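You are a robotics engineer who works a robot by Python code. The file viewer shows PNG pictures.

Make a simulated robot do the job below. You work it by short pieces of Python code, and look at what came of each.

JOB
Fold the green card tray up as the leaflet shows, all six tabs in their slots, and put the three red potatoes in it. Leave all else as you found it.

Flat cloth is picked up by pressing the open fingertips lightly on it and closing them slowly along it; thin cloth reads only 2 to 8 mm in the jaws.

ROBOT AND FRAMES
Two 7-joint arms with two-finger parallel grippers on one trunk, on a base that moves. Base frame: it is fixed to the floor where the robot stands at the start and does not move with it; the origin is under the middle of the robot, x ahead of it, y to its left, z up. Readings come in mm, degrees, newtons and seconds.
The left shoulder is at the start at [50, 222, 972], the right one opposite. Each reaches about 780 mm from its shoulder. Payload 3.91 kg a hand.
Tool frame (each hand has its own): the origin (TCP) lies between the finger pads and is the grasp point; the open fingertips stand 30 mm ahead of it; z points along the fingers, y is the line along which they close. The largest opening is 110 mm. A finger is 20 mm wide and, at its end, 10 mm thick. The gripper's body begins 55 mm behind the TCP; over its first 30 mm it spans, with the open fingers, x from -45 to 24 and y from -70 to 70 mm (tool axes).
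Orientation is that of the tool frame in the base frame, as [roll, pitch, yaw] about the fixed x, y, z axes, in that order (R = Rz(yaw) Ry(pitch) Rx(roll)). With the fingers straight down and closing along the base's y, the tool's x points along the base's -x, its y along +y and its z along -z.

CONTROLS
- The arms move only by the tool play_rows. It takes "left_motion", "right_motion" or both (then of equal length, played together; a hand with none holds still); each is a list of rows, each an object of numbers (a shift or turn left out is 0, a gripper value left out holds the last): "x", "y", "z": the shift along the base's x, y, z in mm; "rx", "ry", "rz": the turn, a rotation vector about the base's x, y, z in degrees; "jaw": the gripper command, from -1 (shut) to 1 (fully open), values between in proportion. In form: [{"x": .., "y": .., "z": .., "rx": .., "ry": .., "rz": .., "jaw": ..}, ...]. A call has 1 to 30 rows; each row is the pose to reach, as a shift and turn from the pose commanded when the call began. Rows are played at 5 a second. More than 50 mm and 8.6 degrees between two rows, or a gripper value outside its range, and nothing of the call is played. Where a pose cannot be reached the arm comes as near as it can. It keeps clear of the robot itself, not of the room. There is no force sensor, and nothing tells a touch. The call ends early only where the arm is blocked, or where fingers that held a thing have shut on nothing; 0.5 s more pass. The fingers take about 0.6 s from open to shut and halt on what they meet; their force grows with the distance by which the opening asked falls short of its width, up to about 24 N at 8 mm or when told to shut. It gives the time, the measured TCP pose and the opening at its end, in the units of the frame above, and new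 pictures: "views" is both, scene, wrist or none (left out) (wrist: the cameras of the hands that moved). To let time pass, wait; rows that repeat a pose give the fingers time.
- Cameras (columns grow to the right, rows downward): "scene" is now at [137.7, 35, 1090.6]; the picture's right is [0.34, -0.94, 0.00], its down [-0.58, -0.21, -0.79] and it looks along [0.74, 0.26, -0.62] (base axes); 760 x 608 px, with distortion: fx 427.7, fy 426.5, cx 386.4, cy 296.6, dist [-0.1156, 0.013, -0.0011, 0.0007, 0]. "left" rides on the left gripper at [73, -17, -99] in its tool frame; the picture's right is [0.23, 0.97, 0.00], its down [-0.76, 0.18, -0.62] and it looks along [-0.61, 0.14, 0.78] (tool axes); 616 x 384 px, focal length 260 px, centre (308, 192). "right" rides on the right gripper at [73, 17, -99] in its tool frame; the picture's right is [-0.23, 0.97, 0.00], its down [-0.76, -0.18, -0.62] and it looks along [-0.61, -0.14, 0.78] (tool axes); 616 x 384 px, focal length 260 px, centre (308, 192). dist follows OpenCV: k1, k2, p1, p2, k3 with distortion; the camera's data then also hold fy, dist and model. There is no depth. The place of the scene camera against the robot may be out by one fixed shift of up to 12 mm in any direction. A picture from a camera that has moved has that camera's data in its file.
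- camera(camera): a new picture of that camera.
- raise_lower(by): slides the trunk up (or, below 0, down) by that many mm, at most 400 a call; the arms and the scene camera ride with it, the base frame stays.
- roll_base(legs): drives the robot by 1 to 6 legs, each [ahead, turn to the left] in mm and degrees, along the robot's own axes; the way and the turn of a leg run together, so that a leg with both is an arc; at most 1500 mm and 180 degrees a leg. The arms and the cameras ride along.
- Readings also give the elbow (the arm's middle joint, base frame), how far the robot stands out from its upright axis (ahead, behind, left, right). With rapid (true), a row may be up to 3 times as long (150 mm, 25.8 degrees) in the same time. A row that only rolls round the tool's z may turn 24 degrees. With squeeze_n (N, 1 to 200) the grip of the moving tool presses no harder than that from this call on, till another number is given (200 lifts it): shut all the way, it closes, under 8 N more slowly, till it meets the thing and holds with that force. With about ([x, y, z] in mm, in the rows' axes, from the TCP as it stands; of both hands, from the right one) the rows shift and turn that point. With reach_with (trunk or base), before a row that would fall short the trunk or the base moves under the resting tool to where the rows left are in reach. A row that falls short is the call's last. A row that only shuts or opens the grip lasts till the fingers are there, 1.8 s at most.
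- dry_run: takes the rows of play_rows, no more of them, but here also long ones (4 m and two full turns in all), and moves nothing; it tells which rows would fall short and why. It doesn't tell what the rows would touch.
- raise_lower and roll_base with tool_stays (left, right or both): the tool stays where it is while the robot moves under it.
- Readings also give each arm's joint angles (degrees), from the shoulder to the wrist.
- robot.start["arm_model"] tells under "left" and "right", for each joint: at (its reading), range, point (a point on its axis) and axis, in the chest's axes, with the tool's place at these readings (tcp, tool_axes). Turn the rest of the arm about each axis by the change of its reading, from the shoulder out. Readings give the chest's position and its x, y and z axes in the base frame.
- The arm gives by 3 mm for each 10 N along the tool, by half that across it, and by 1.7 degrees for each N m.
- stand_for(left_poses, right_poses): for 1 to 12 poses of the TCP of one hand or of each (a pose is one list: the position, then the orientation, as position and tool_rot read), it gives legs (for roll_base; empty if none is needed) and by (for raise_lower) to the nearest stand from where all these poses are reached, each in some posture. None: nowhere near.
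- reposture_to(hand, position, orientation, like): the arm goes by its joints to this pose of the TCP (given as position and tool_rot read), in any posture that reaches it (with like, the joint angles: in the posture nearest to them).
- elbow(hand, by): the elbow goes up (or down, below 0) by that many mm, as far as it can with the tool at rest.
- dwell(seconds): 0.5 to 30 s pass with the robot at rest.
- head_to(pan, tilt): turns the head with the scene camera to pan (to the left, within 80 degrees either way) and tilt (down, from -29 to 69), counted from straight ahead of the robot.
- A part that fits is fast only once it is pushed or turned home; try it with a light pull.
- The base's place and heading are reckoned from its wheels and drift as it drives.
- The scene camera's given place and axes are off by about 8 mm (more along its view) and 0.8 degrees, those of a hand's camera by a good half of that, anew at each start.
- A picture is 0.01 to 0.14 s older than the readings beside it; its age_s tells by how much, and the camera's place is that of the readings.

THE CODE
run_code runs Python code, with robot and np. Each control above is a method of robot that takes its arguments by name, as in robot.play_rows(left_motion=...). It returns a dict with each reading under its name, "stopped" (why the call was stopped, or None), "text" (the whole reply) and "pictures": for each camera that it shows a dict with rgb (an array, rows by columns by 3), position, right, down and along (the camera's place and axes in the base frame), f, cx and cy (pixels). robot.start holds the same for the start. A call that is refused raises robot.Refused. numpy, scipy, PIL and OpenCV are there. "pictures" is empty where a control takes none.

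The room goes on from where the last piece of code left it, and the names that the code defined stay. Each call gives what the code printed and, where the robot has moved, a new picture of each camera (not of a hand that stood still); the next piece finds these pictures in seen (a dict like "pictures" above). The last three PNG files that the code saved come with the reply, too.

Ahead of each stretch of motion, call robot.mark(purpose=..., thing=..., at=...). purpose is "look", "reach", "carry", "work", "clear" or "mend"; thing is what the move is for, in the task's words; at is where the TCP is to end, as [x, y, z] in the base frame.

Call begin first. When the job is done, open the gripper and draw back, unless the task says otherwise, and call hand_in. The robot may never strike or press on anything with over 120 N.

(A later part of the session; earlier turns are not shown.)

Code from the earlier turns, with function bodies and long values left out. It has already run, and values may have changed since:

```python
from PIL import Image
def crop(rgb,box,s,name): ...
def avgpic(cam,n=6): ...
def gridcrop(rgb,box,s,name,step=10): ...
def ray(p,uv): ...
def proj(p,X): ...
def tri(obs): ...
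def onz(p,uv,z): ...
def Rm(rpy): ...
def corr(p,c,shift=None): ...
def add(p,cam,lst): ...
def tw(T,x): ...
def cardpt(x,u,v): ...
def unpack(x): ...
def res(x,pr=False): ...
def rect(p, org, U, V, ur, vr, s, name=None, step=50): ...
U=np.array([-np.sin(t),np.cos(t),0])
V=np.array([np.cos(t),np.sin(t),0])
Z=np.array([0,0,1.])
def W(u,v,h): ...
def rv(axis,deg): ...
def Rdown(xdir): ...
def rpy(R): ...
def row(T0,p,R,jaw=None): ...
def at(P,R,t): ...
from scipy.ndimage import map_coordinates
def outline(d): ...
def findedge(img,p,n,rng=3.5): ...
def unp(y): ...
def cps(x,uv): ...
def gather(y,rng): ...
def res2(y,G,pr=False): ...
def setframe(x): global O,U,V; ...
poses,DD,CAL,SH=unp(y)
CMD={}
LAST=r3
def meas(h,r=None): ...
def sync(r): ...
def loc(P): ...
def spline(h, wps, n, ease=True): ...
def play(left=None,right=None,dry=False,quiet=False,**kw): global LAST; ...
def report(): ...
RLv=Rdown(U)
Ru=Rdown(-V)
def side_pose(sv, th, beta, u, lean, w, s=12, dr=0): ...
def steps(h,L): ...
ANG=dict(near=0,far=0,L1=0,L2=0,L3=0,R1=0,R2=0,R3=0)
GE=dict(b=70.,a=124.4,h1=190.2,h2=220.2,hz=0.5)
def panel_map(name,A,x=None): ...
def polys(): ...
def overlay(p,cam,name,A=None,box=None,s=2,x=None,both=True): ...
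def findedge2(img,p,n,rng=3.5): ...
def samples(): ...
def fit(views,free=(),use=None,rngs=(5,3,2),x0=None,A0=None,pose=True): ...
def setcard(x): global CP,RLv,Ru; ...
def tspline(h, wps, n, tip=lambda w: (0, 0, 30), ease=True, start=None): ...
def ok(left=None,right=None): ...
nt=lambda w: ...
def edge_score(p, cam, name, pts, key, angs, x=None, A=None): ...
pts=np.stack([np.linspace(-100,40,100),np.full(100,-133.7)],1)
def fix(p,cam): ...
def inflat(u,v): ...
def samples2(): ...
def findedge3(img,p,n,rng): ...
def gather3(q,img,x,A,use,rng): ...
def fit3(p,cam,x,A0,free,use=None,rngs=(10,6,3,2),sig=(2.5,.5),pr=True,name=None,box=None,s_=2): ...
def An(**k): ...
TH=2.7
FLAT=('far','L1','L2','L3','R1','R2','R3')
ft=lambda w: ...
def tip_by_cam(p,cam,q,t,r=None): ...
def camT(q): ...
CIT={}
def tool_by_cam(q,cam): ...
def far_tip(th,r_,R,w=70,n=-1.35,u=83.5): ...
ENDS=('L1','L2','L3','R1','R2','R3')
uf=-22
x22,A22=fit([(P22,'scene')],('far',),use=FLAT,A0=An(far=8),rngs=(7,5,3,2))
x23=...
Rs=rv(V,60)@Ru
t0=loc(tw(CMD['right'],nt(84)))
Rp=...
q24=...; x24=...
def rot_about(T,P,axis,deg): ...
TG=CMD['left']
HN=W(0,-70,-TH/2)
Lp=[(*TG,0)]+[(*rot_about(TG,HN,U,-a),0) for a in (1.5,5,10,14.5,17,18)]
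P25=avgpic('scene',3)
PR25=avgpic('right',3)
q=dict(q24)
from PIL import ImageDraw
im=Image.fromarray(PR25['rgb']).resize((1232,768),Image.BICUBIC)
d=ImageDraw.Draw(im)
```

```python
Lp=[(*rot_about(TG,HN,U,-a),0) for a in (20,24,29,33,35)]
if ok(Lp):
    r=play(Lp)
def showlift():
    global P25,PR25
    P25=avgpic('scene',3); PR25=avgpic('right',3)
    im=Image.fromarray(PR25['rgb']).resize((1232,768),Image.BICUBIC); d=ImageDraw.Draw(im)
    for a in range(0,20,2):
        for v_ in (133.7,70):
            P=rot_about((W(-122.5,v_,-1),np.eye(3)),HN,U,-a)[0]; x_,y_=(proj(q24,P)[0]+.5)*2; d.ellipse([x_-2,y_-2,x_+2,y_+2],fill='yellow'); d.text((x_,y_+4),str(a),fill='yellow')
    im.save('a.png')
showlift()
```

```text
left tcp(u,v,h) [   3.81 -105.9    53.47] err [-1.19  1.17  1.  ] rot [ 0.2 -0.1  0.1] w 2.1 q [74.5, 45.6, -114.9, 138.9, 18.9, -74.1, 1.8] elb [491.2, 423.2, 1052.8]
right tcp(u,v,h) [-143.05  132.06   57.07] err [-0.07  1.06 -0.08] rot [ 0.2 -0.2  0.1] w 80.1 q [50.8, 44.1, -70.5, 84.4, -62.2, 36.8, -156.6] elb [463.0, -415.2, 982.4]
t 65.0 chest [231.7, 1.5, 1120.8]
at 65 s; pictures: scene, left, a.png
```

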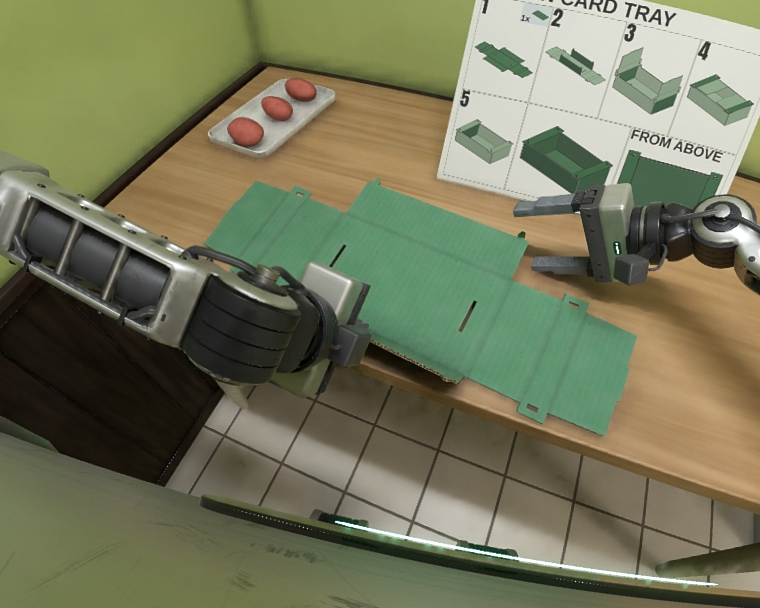

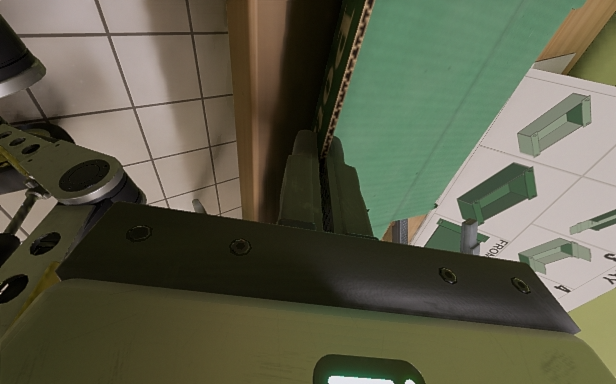

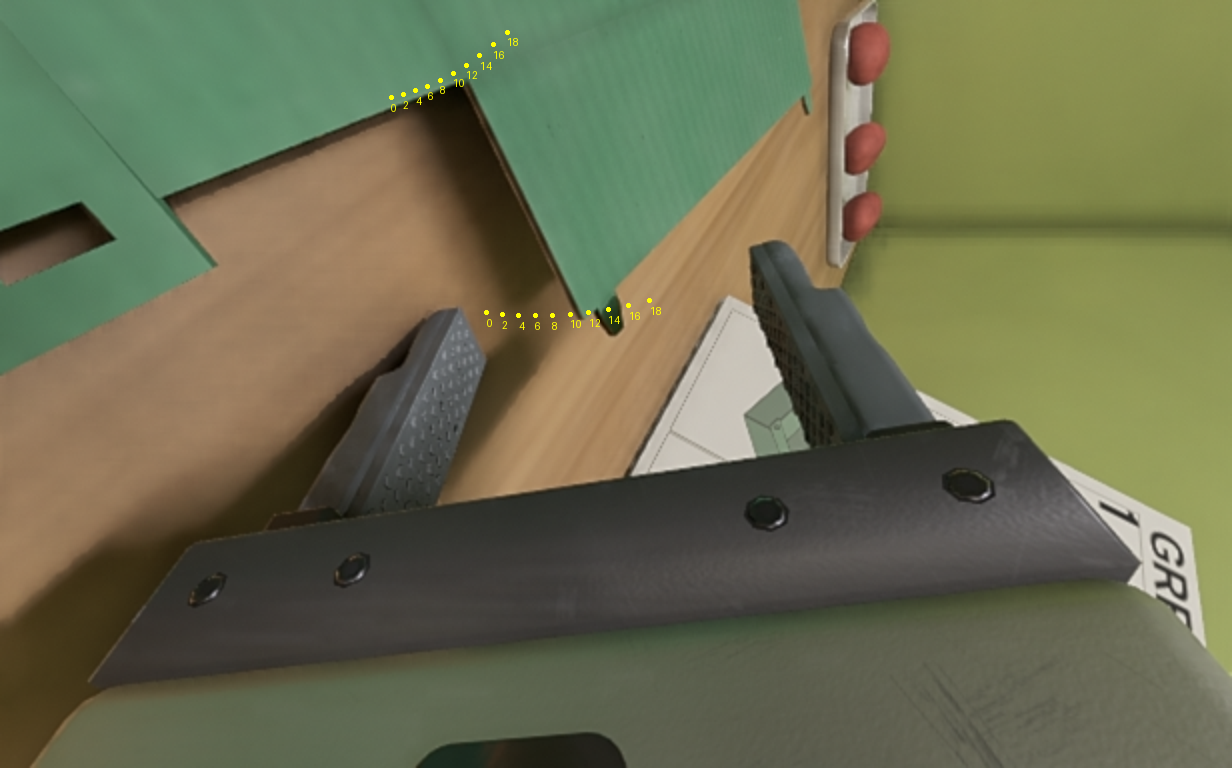

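```python
Rp=tspline('right',[(1,W(-105,130,7.5),Rs,80)],5,nt)
Lp=[(*rot_about(TG,HN,U,-a),0) for a in (35,35,35,35,35,33,28,22,14,7,2,0)]+[(*TG,26)]
Rp+=[Rp[-1]]*(len(Lp)-len(Rp))
if ok(Lp,Rp):
    robot.mark(purpose="reach",thing="underside of the far long side",at=[float(v) for v in Rp[-1][0]])
    r=play(Lp,Rp)
    P26=avgpic('scene',3); overlay(P26,'scene','a.png',An(far=10),box=(190,160,640,450),s=3)
```

```text
left tcp(u,v,h) [  3.44 -69.32  64.57] err [-1.56  0.18  0.57] rot [-0.1 -0.  -0.1] w 26.2 q [86.0, 33.9, -106.2, 113.9, 79.0, -74.6, -26.1] elb [539.2, 374.2, 1097.5]
right tcp(u,v,h) [-111.48  130.9    56.37] err [-0.5   0.9  -0.78] rot [ 0.2 -0.2  0.2] w 80.2 q [52.7, 39.5, -72.4, 82.2, -65.2, 35.0, -153.1] elb [476.5, -398.1, 979.9]
t 68.4 chest [230.5, 1.6, 1120.7]
at 68 s; pictures: scene, right, left, a.png
```

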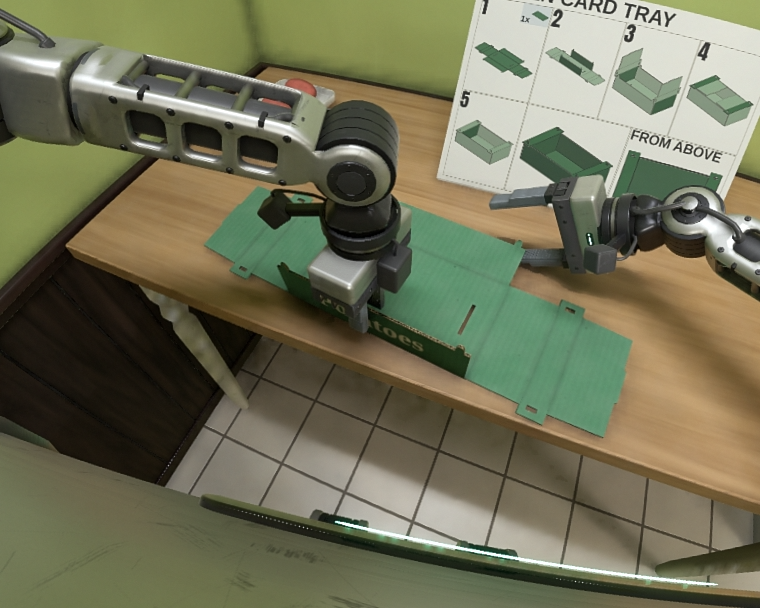

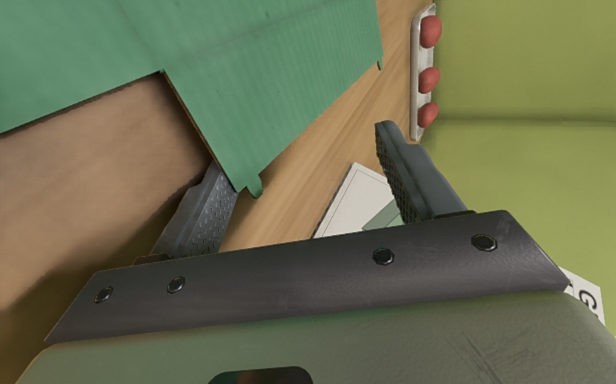

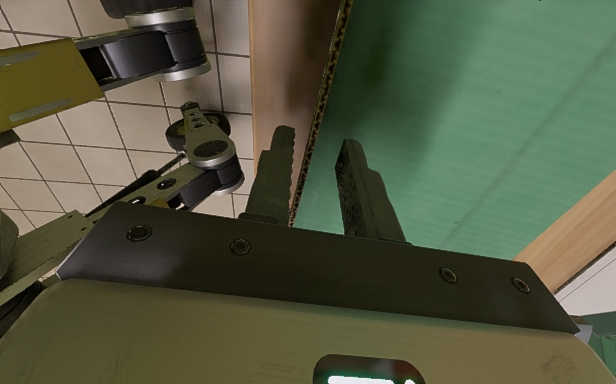

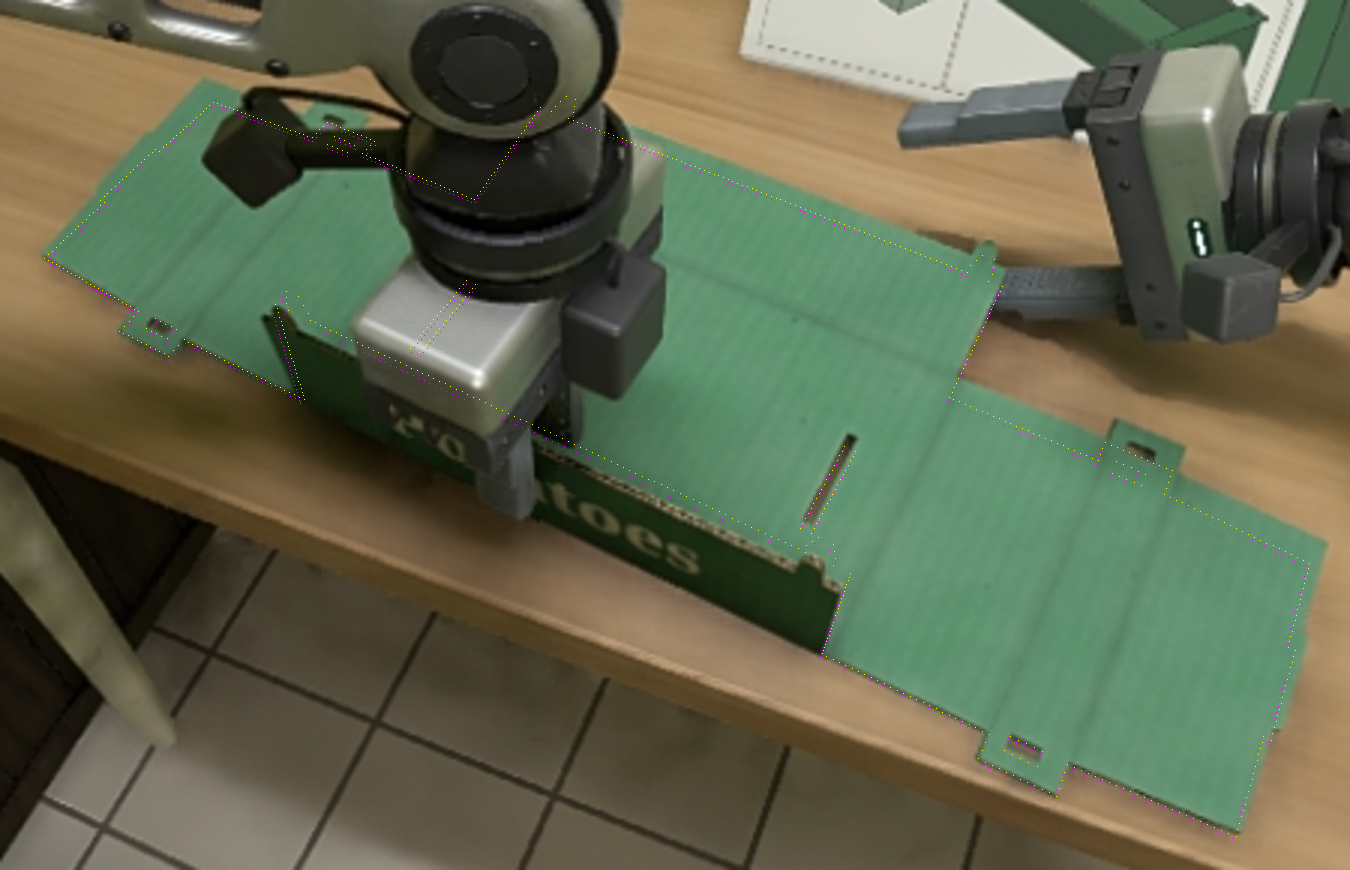

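```python
Lp=tspline('left',[(0.25,W(5,-70,73),RLv,26),(0.4,W(3,-42,74),RLv,14),(0.62,W(0,-10,32),RLv,0),(0.8,W(0,-8,6),RLv,0),(1,W(0,-8,-11),RLv,0)],16)
robot.mark(purpose="reach",thing="floor of the green card tray: hold it down",at=[float(v) for v in Lp[-1][0]])
r=play(Lp)
P27=avgpic('scene',3); PR27=avgpic('right',3)
x27,A27=fit([(P27,'scene')],('far',),use=FLAT,A0=An(far=20),rngs=(7,5,3,2))
overlay(P27,'scene','a.png',A27,box=(190,160,640,450),s=3,x=x27)
q27,A27=fit3(PR27,'right',x27,A27,('far',),name='b.png',rngs=(6,4,2)); print(loc(tw(tool_by_cam(q27,'right'),nt(80))))
```

```text
left tcp(u,v,h) [-0.9  -7.28 29.37] err [-0.9   0.72 10.37] rot [-0.1 -0.1 -0.1] w 0.2 q [81.9, 25.2, -106.0, 95.1, 80.5, -71.4, -35.4] elb [557.4, 332.4, 1077.9]
right tcp(u,v,h) [-112.65  130.54   56.47] err [-1.67  0.54 -0.68] rot [-0.1 -0.2  0.2] w 80.9 q [52.4, 39.4, -72.3, 82.0, -65.2, 34.8, -153.6] elb [478.4, -396.7, 977.6]
t 72.0 chest [229.6, 0.7, 1121.4]
pose [663.21  78.77 -17.57 763.13] d(u,v,yaw) [1.55 1.08] 0.33 {'far': 18.8} sd [0.07 0.09 0.02 0.28] n {'far': 42, 'L1': 23, 'L2': 17, 'L3': 49, 'R1': 26, 'R2': 20, 'R3': 49} med 0.23
right {'far': 19.8} sd [0.53] cam [ 0.65  1.64 -1.8   0.12  0.19  0.02] n {'far': 103, 'R1': 14} med 0.11 cost 0.094
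[-106.07  129.63    7.69]
at 72 s; pictures: scene, left, a.png, b.png
```

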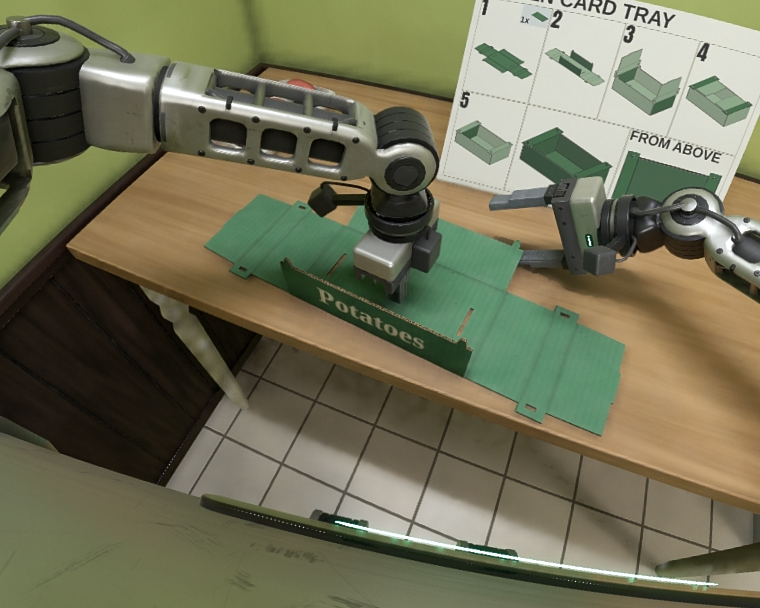

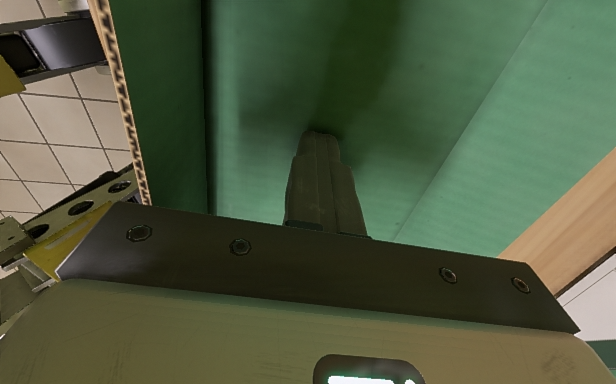

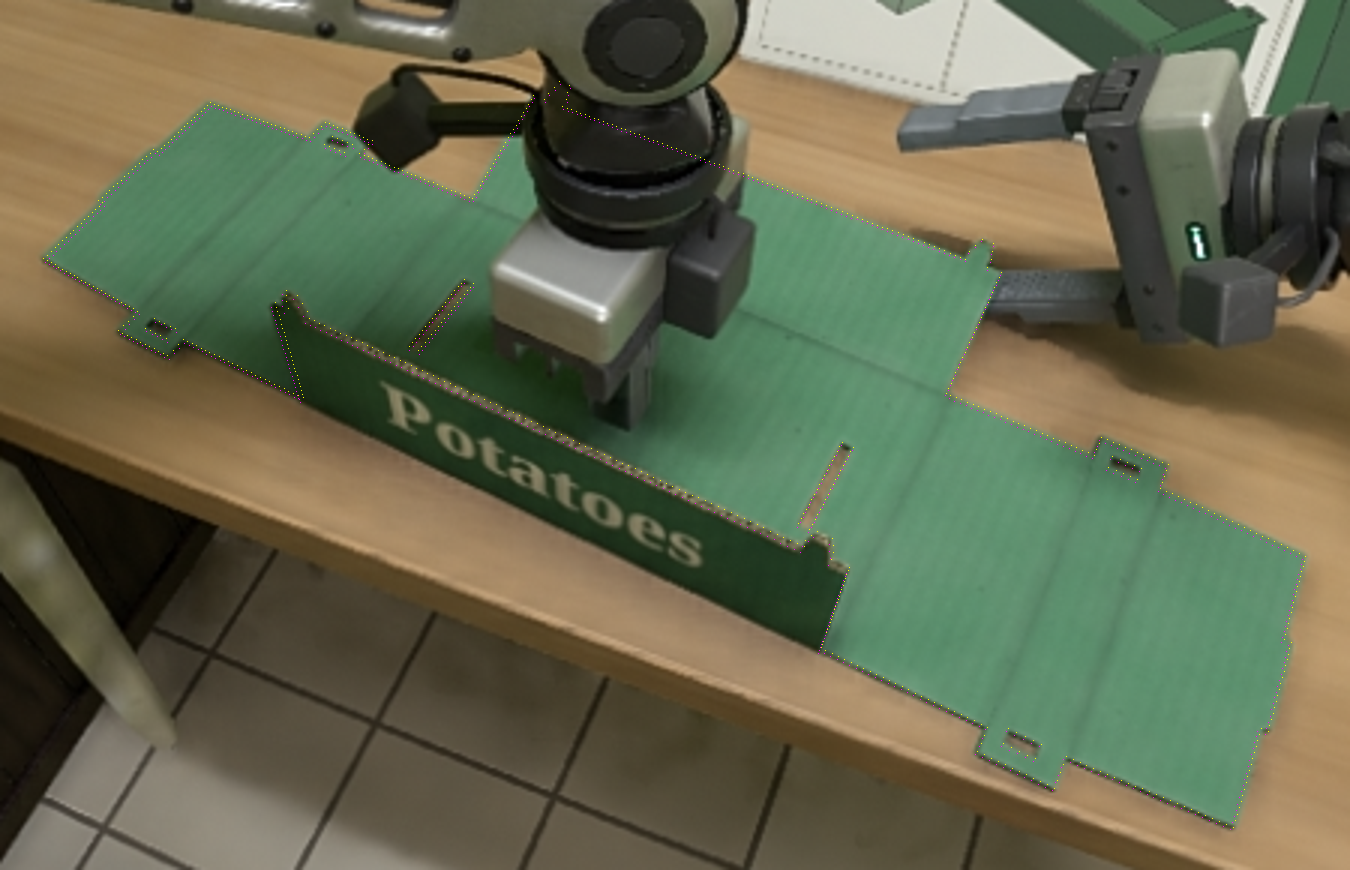

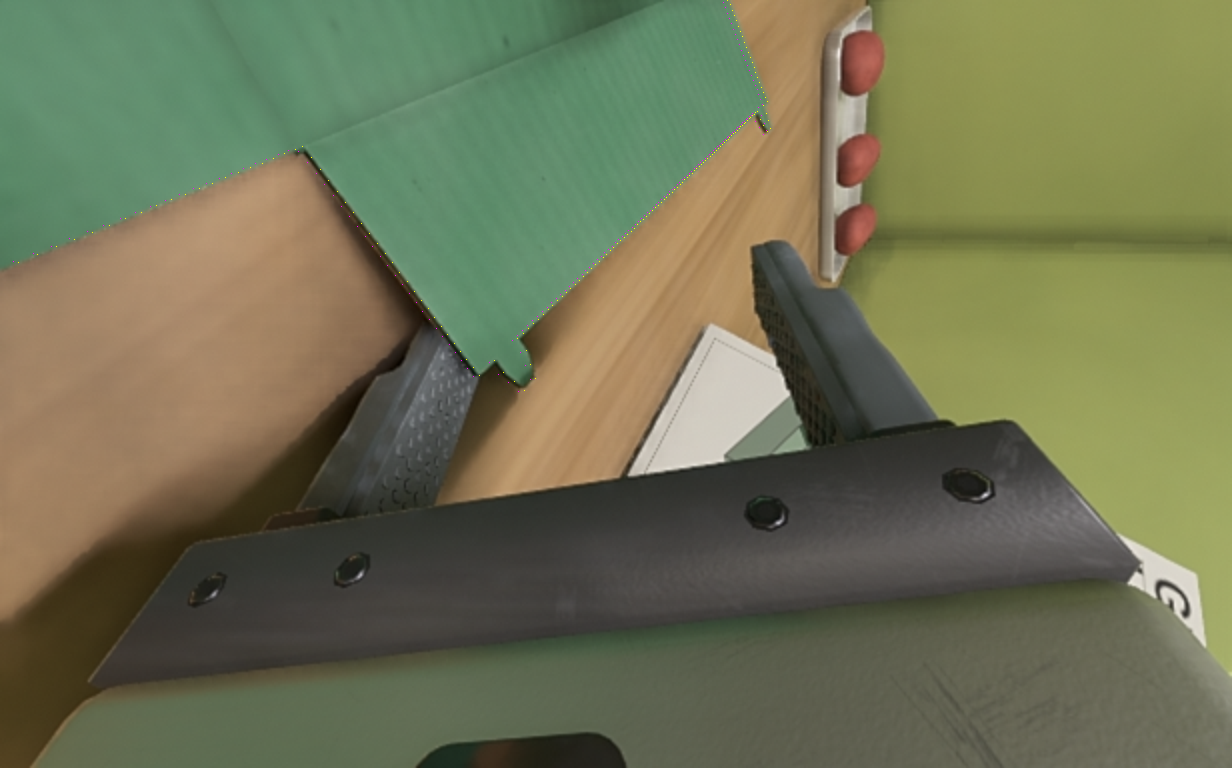

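```python
setcard(x27); Rs=rv(V,60)@Ru
def far_sweep(th):
    t=np.radians(th); rad=V*np.cos(t)+Z*np.sin(t); out=V*np.sin(t)-Z*np.cos(t); H=W(0,70,-TH/2)
    ut=-105.5+np.interp(th,[50,95],[0,6]); cut=(ut+122.5)*np.tan(np.radians(30))
    if th<=90: rho=np.interp(th,[55,90],[53,61]); dz=-cut
    else: rho=np.interp(th,[90,125],[61-cut-8,47]); dz=8
    P=H+rad*rho+out*TH/2+V*10+Z*dz+U*ut
    return (*at(P,Rs,nt(80)),80)
Rp=[far_sweep(t) for t in (22,28,37,48,60,73,86,99,113,127,141,154,164,172,177,179,179)]
print(loc(CMD['right'][0]),loc(far_sweep(20)[0]),steps('right',Rp))
if ok(right=Rp):
    robot.mark(purpose="work",thing="fold the far long side over and crease it so that it stays up",at=[float(v) for v in Rp[-1][0]])
    r=play(right=Rp)
    P28=avgpic('scene',3); PL28=avgpic('left',3)
    x28,A28=fit([(P28,'scene')],(),use=ENDS,A0=An(far=172),rngs=(7,5,3,2))
    overlay(P28,'scene','a.png',A28,box=(190,160,640,450),s=3,x=x28)
```

```text
[-113.28  128.27   57.14] [-111.48  130.27   55.33] (np.float64(13.393801725198117), np.float64(0.33142980135816796))
left tcp(u,v,h) [-2.44 -8.47 29.37] err [-0.94  0.62 10.37] rot [-0.3 -0.  -0.2] w 0.2 q [81.9, 25.2, -106.0, 95.2, 80.4, -71.4, -35.4] elb [552.7, 334.3, 1076.7]
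right tcp(u,v,h) [-106.62   33.86   63.57] err [-1.14  0.83  5.1 ] rot [-0.3  -0.2   0.07] w 79.5 q [56.8, 46.6, -87.2, 104.6, -86.4, 18.9, -126.1] elb [467.0, -422.2, 1002.4]
t 75.5 chest [229.7, 1.0, 1120.3]
pose [663.04  78.65 -17.63 763.13] d(u,v,yaw) [-0.17 -0.13] -0.06 {} sd [0.08 0.11 0.02] n {'L1': 23, 'L2': 17, 'L3': 49, 'R1': 13, 'R2': 10, 'R3': 45} med 0.25
at 76 s; pictures: scene, right, a.png
```

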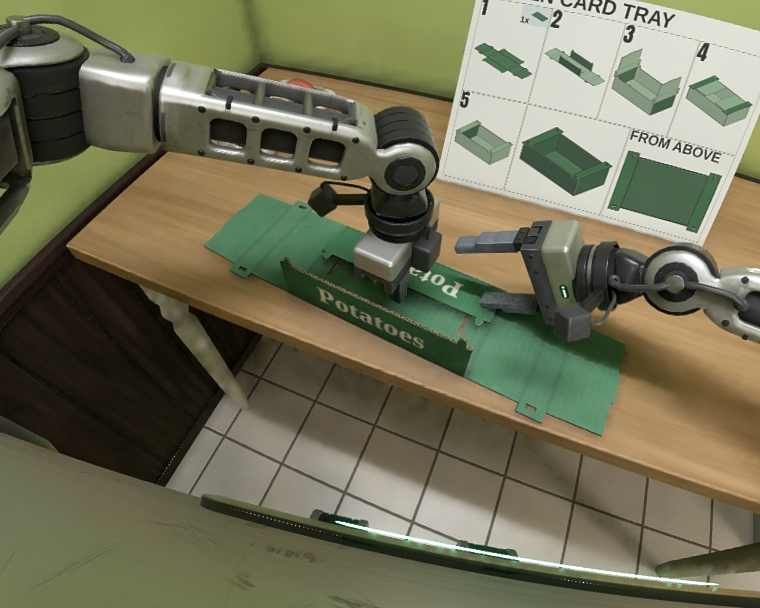

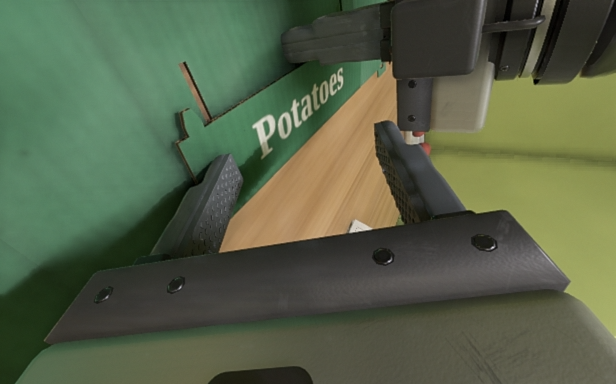

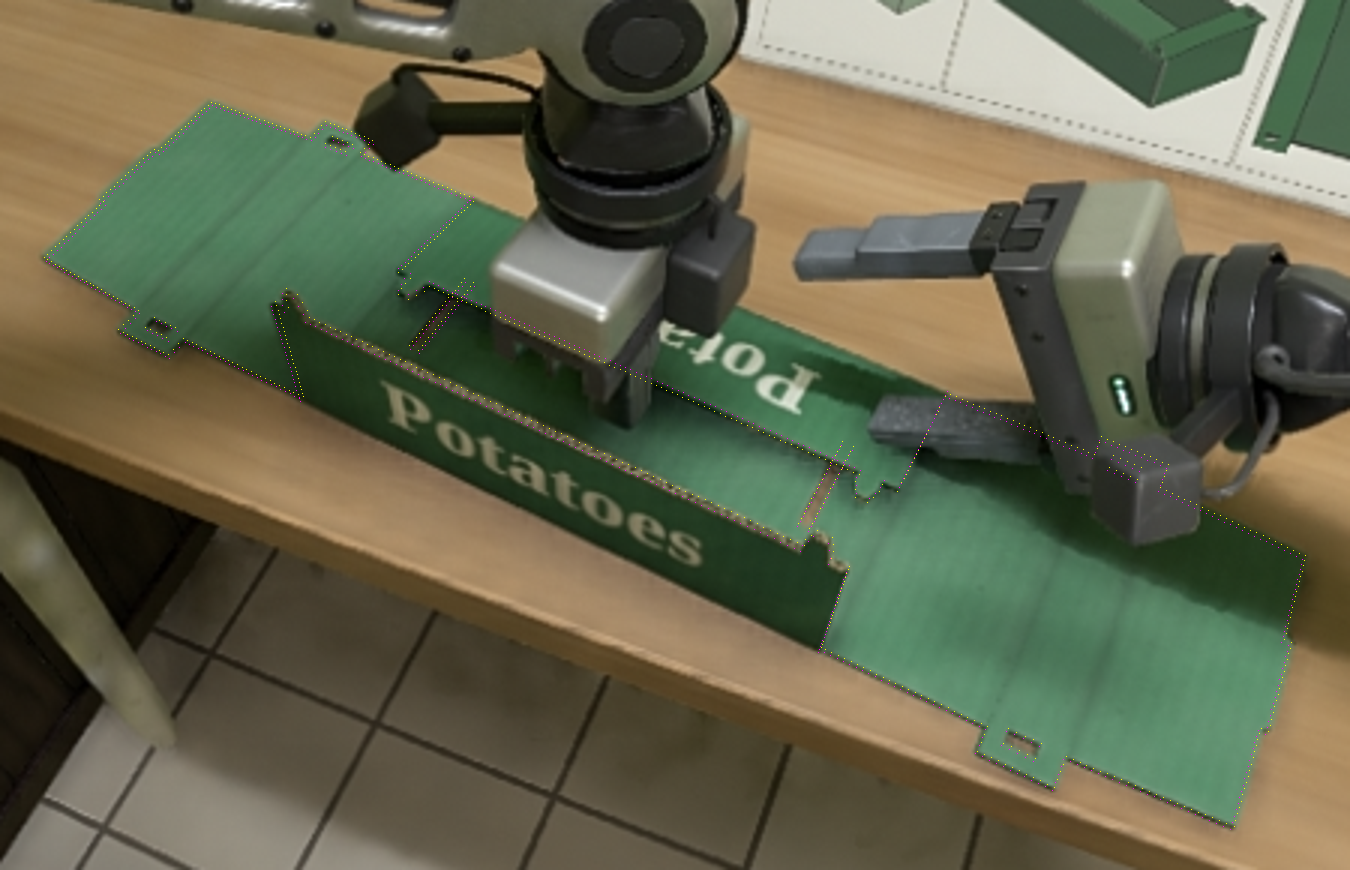

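```python
Rp=[far_sweep(t) for t in (172,160,143,124,105,89,79,76)]
robot.mark(purpose="work",thing="far long side: let it spring back upright",at=[float(v) for v in Rp[-1][0]])
r=play(right=Rp)
P29=avgpic('scene',4); PL29=avgpic('left',3); PR29=avgpic('right',3)
ANG['far']=90
x29,_=fit([(P29,'scene')],(),use=ENDS,rngs=(5,3,2))
angs=np.arange(84,97,1.)
print(dict(zip(angs.tolist(),edge_score(P29,'scene','near',pts,'near',angs,x29).round(2).tolist())))
fit3(P29,'scene',x29,ANG,('near','far'),name='a.png',rngs=(4,3,2),box=(270,180,540,390),s_=5)
fit3(PL29,'left',x29,ANG,('near','far'),name='b.png')
fit3(PR29,'right',x29,ANG,('near','far'),name='c.png');
```

```text
left tcp(u,v,h) [-2.44 -8.47 29.37] err [-0.94  0.62 10.37] rot [-0.2 -0.1 -0.2] w 0.2 q [81.9, 25.2, -106.0, 95.2, 80.4, -71.4, -35.4] elb [552.7, 334.3, 1076.7]
right tcp(u,v,h) [-107.46   96.12   92.37] err [0.55 0.82 0.13] rot [-0.1  -0.1   0.07] w 80.3 q [57.6, 44.1, -77.8, 94.4, -71.6, 30.0, -139.9] elb [478.3, -412.9, 998.0]
t 78.0 chest [230.1, 1.1, 1120.3]
pose [663.1   78.6  -17.62 763.13] d(u,v,yaw) [-0.2  -0.05] -0.05 {} sd [0.07 0.1  0.02] n {'L1': 23, 'L2': 17, 'L3': 49, 'R1': 26, 'R2': 20, 'R3': 49} med 0.24
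{84.0: -0.24, 85.0: -0.23, 86.0: -0.22, 87.0: -0.18, 88.0: -0.09, 89.0: -0.0, 90.0: 0.02, 91.0: -0.01, 92.0: -0.07, 93.0: -0.15, 94.0: -0.19, 95.0: -0.21, 96.0: -0.21}
scene {'near': 89.3, 'far': 88.9} sd [0.14 0.16] cam [-0.7   1.99  1.02  0.19  0.12 -0.07] n {'base': 56, 'near': 73, 'far': 67, 'L1': 36, 'L2': 37, 'L3': 73, 'R1': 36, 'R2': 44, 'R3': 73} med 0.19 cost 0.136
left {'near': 92.9, 'far': 90.7} sd [2.59 3.99] cam [-0.01  0.01 -0.02 -0.27 -0.04 -0.04] n {'near': 16, 'far': 15} med 0.08 cost 0.024
right {'near': 90.2, 'far': 88.4} sd [30.    0.22] cam [-0.22  1.37 -2.18  0.46  0.43  0.28] n {'base': 9, 'far': 99, 'L1': 10, 'R1': 18, 'R2': 4} med 0.11 cost 0.144
at 78 s; pictures: scene, right, a.png, b.png, c.png
```

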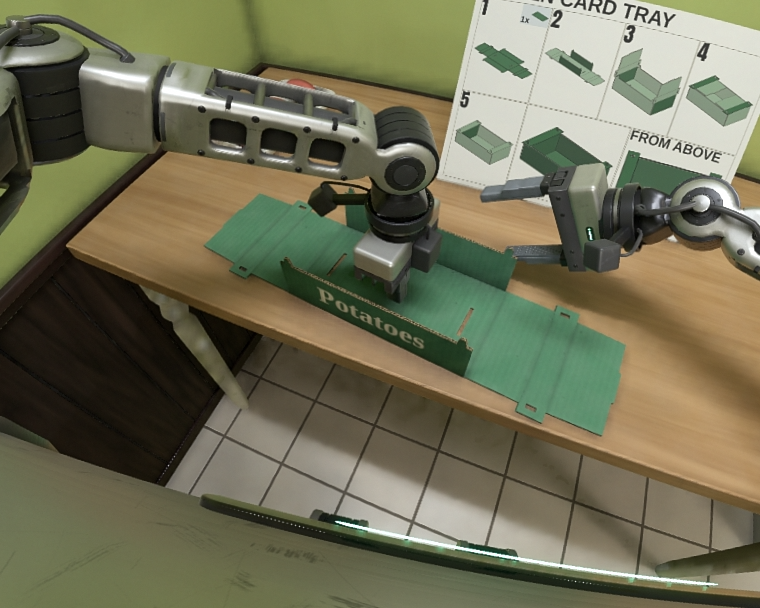

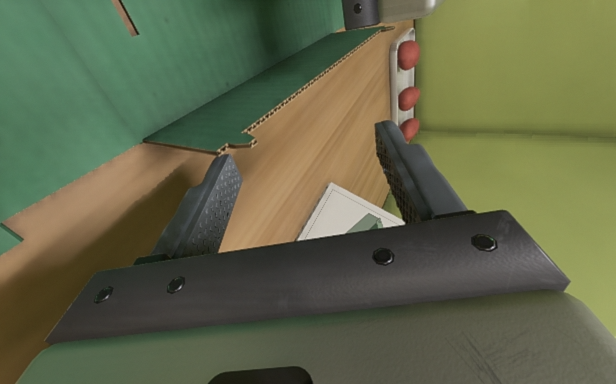

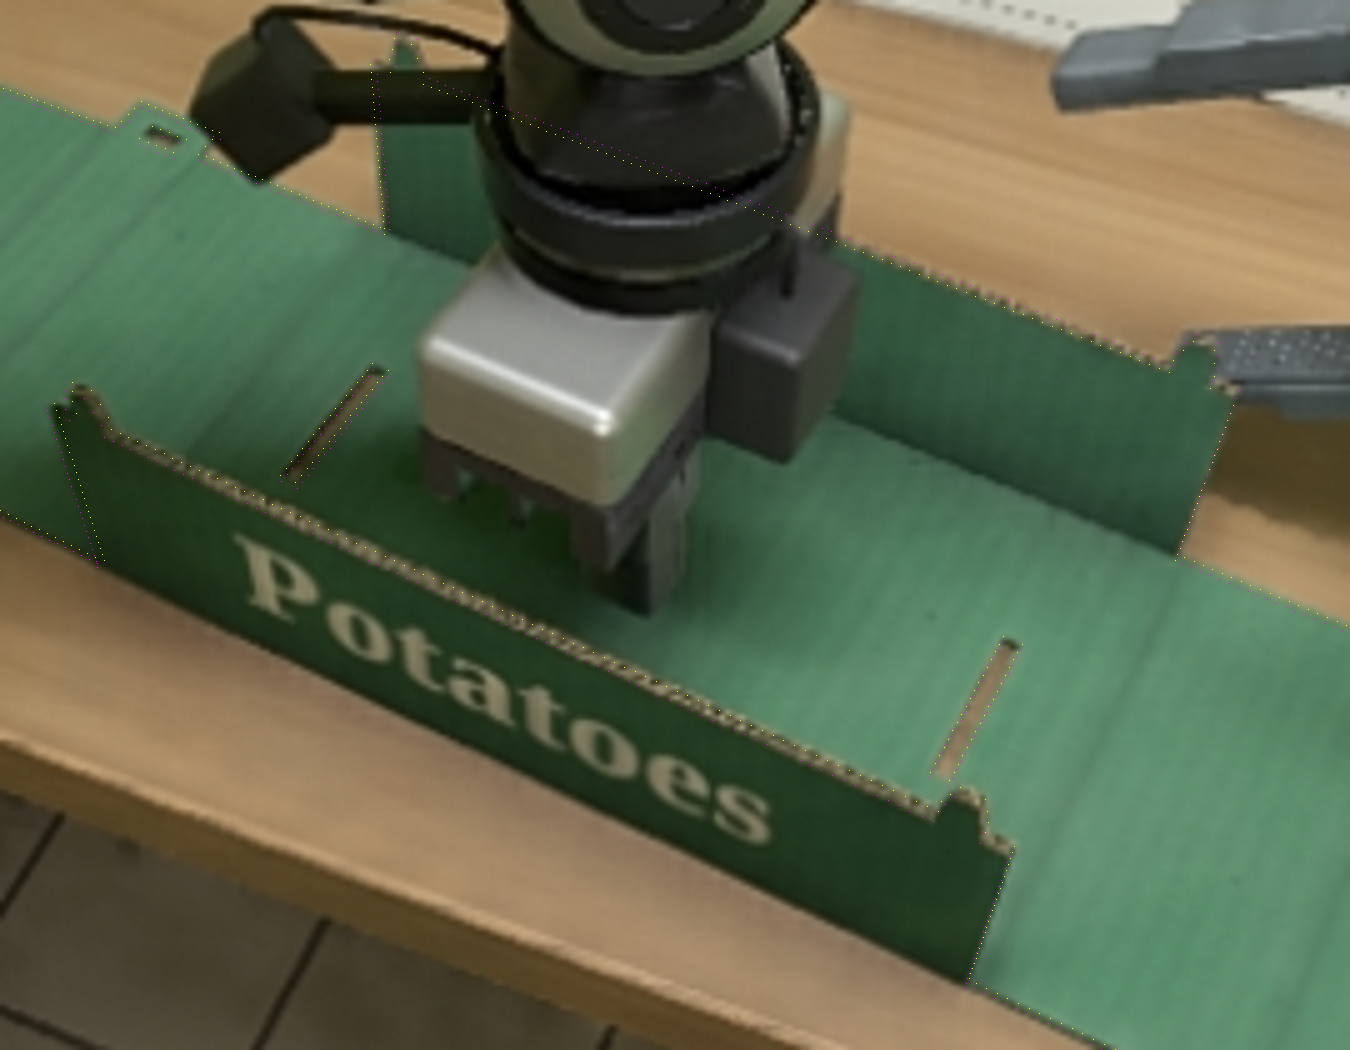

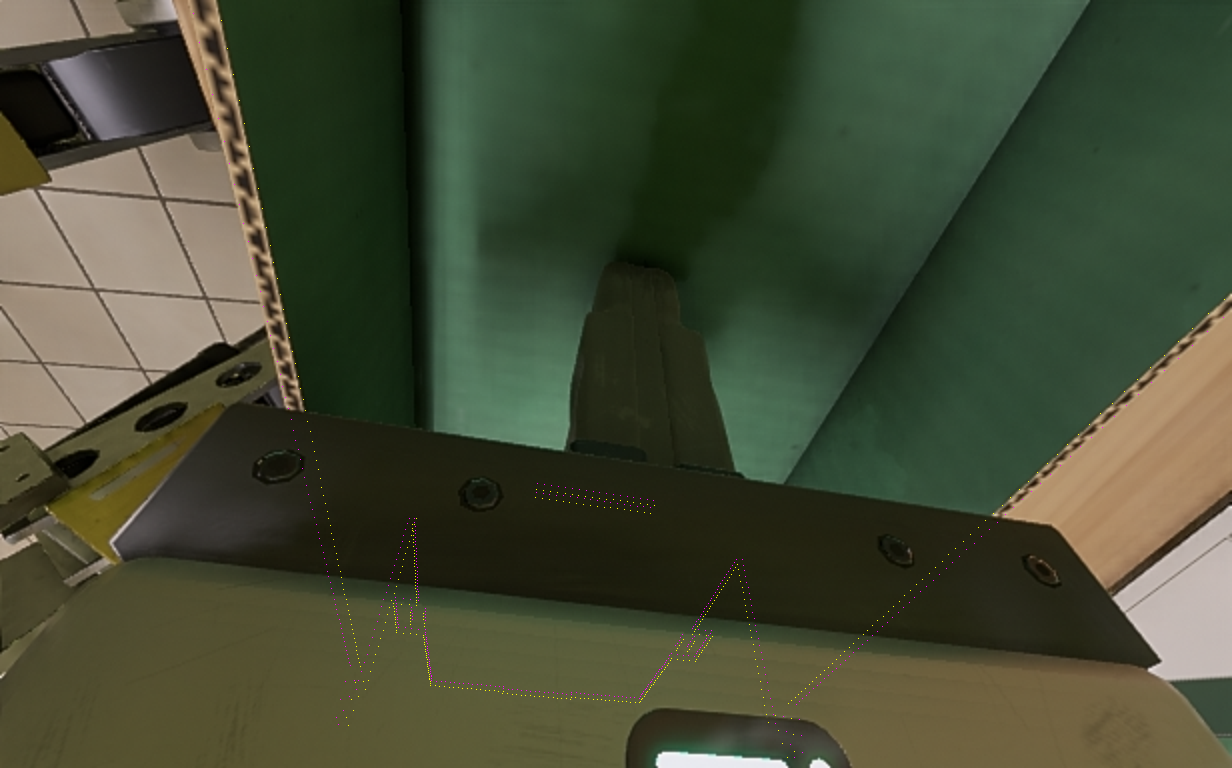

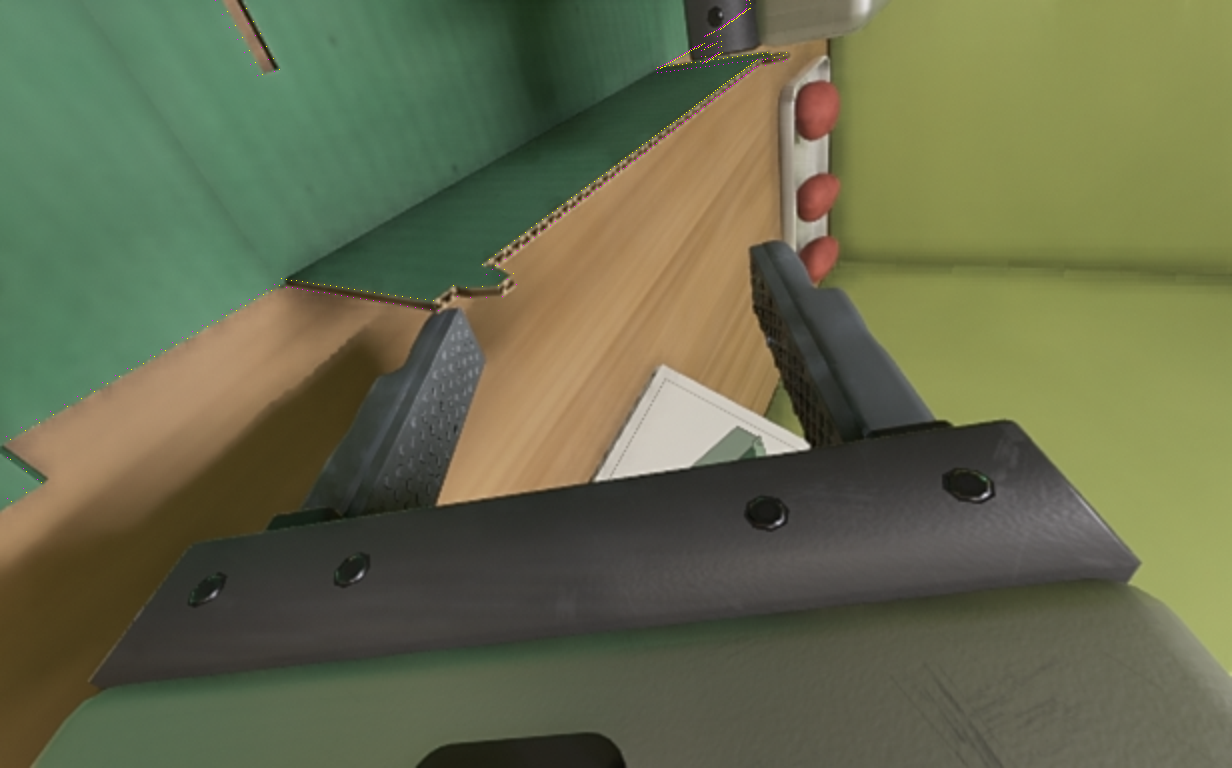

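```python
PL29=avgpic('left',8); setcard(x29)
T=meas('left'); q=dict(PL29); B=T[1]@CIT['left'][1]; q.update(position=T[0]+T[1]@CIT['left'][0],right=B[:,0],down=B[:,1],along=B[:,2],fixed=True)
def fan(q,us,a0,a1,n=400,h=0):
    # picture resampled by angle in the v-z plane, for points at height h
    c=loc(q['position']); an=np.linspace(a0,a1,n); out=[]
    for u in us:
        P=np.array([W(u,c[1]+(c[2]-h)*np.tan(np.radians(a)),h) for a in an]); px=proj(q,P)
        out.append(np.stack([map_coordinates(q['rgb'][...,k].astype(float),[px[:,1],px[:,0]],order=1) for k in range(3)],1))
    return an,np.array(out)
c=loc(q['position']); print(c)
ims=[]
for v_,h_,us in ((-70,62.35,np.linspace(15,85,100)),(-68.65,0,np.linspace(-60,85,100)),(68.65,0,np.linspace(-60,85,100)),(70,62.35,np.linspace(0,85,100))):
    a=np.degrees(np.arctan((v_-c[1])/(c[2]-h_))); an,im=fan(q,us,a-4,a+4,800,h_); ims.append(im); print(v_,a,'mm per px',(c[2]-h_)/np.cos(np.radians(a))**2*np.radians(0.01))
im=np.clip((np.concatenate(ims)/255)**0.6*320,0,255).astype(np.uint8); im[::4,400]=(255,0,0)
Image.fromarray(im).save('a.png')
overlay(fit3(PR29,'right',x29,An(far=88.4),('far',),pr=False)[0],'right','b.png',An(far=88.4),box=(120,100,280,180),s=8)
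overlay(q24,'right','c.png',An(far=0),box=(0,30,220,170),s=6,x=x24)
```

```text
[ 67.24 -27.19 129.77]
-70 -32.41721068337414 mm per px 0.016511518413679135
-68.65 -17.719415335664344 mm per px 0.02496070205000425
68.65 36.44735079255844 mm per px 0.035001974430586634
70 55.25200318122844 mm per px 0.03621951957713648
at 78 s; pictures: a.png, b.png, c.png
```

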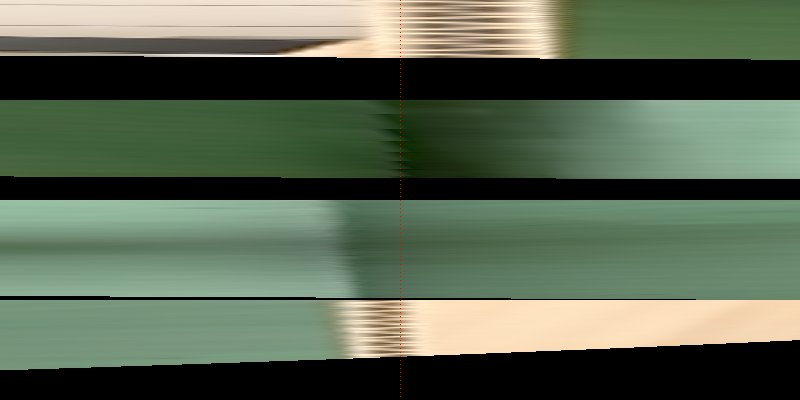

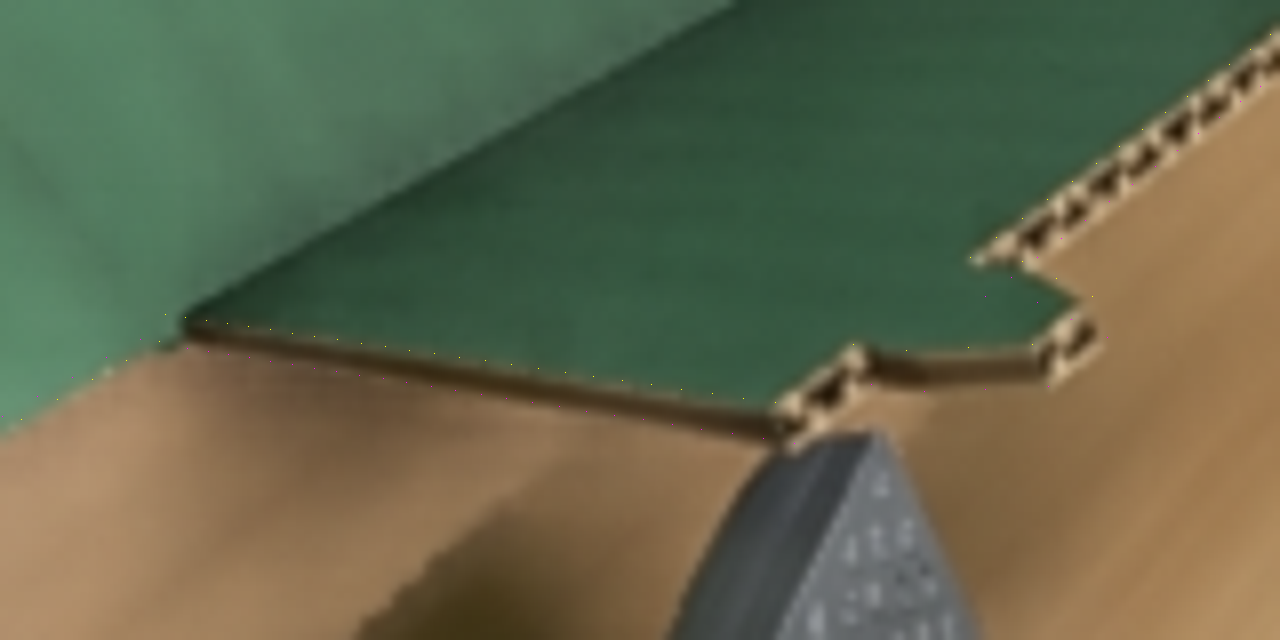

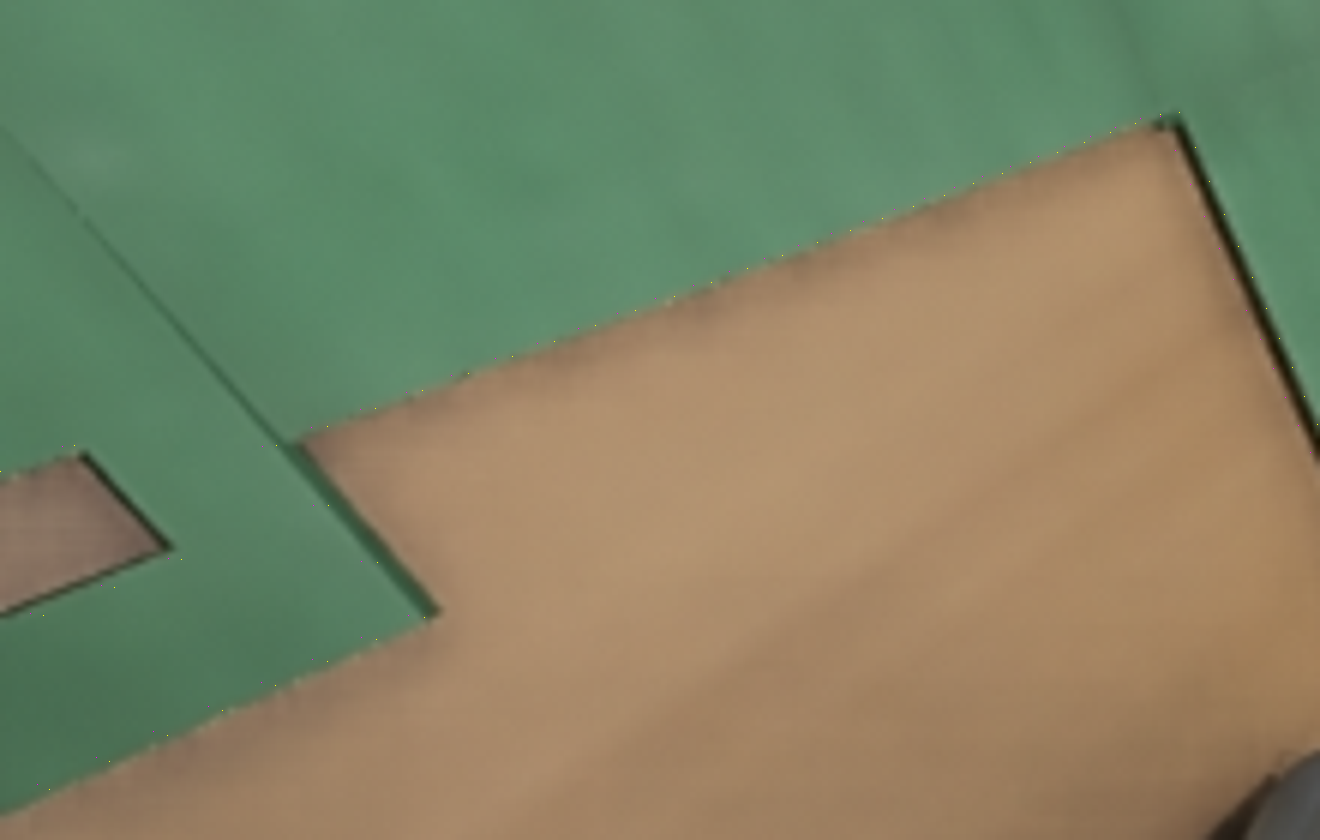

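```python
TH=2.8; ANG['near']=90; ANG['far']=88.9
# table edge from the first top view
E1=cps(poses[1],[(-122,-105)])[0]; E2=cps(poses[1],[(310,-150.5)])[0]
def edge_v(u): a,b=loc(E1),loc(E2); return a[1]+(b[1]-a[1])*(u-a[0])/(b[0]-a[0])
print([edge_v(u) for u in (-284,-262,-124,0,124,280)])
def chain(su,a1,a2,a3):
    P=W(su*GE['a'],0,-TH/2); d=lambda a: su*U*np.cos(np.radians(a))+Z*np.sin(np.radians(a))
    P3_=P+d(a1)*(GE['h1']-GE['a'])+d(a1+a2)*(GE['h2']-GE['h1']); al=a1+a2+a3
    return P3_,d(al),d(al-90),al
def end_pose(su,a1,a2,a3,beta,dp,v,w,gap=0):
    P3_,rad,out,al=chain(su,a1,a2,a3); R=rv(V,-su*(90-beta))@Ru; tip=np.array([0,su*w/2,30.])
    if al<beta: P=P3_+rad*63.9+out*(TH/2+gap)+R[:,2]*(63.9-dp)
    else:
        poly=np.array([[0,0,0],[0,su*7.5,0],[0,su*10,-2.5]]+([[0,-su*(w+7.5),0],[0,-su*(w+10),-2.5]] if w<15 else []),float)
        P=P3_+rad*dp+out*(TH/2+gap-((poly@R.T)@out).min())
    return (*at(P+V*v,R,tip),w)
DR=37
Rh=rv(V,-15)@RLv
Lp=tspline('left',[(0.12,W(2,-7,8),RLv,0),(0.36,W(68,0,8),Rh,0),(0.52,W(70,0,-3.5),Rh,0),(0.88,W(70,-DR-3,-3.5),Rh,0),(1,W(70,-DR,-5),Rh,0)],24)
pe=end_pose(-1,0,0,0,30,40,-57-DR,40,gap=7); te=tw(pe,nt(40))
Rp=tspline('right',[(0.25,W(-175,88,62),Rs,70),(0.55,W(-285,-60,35),Rs,45),(0.76,W(-298,-60-DR,-15),Rs,40),(1,te,Rs,40)],24,nt)
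print(loc(te),steps('right',Rp))
for a in Rp[11:]: print(loc(tw(a,nt(a[2]))),loc(tw(a,(-24,-70,-55))),edge_v(loc(tw(a,nt(a[2])))[0]))
print(ok(Lp,Rp))
```

```text
[np.float64(-78.65846635415511), np.float64(-81.2979841357232), np.float64(-97.85495931101384), np.float64(-112.73224135257935), np.float64(-127.60952339414487), np.float64(-146.32610402708212)]
[-263.4   -94.    -21.75] (np.float64(34.1906684616304), np.float64(0.0))
[-275.58  -40.65   41.66] [-372.24  -16.56   44.2 ] -79.66919207574618
[-284.02  -57.69   36.12] [-381.28  -33.6    37.62] -78.65579309474955
[-288.28  -68.46   28.68] [-385.91  -44.38   29.53] -78.14529395730213
[-291.94  -78.62   17.15] [-389.93  -54.53   17.4 ] -77.70566883810874
[-294.92  -87.39    4.23] [-393.2   -63.31    3.98] -77.34807111974719
[-297.    -93.8    -7.19] [-395.49  -69.72   -7.81] -77.09863995114752
[-297.96  -96.87  -14.27] [-396.55  -72.79  -15.06] -76.98351448123975
[-296.35  -96.86  -16.54] [-394.94  -72.77  -17.34] -77.17650157065053
[-290.28  -96.33  -18.32] [-388.87  -72.25  -19.12] -77.90459909605245
[-281.78  -95.59  -19.76] [-380.37  -71.51  -20.56] -78.92463071278496
[-273.02  -94.83  -20.84] [-371.61  -70.75  -21.64] -79.97594098216004
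[-266.17  -94.24  -21.52] [-364.76  -70.16  -22.32] -80.79787446548964
[-263.4   -94.    -21.75] [-361.99  -69.92  -22.55] -81.12977572408575
True
at 78 s; pictures: scene
```

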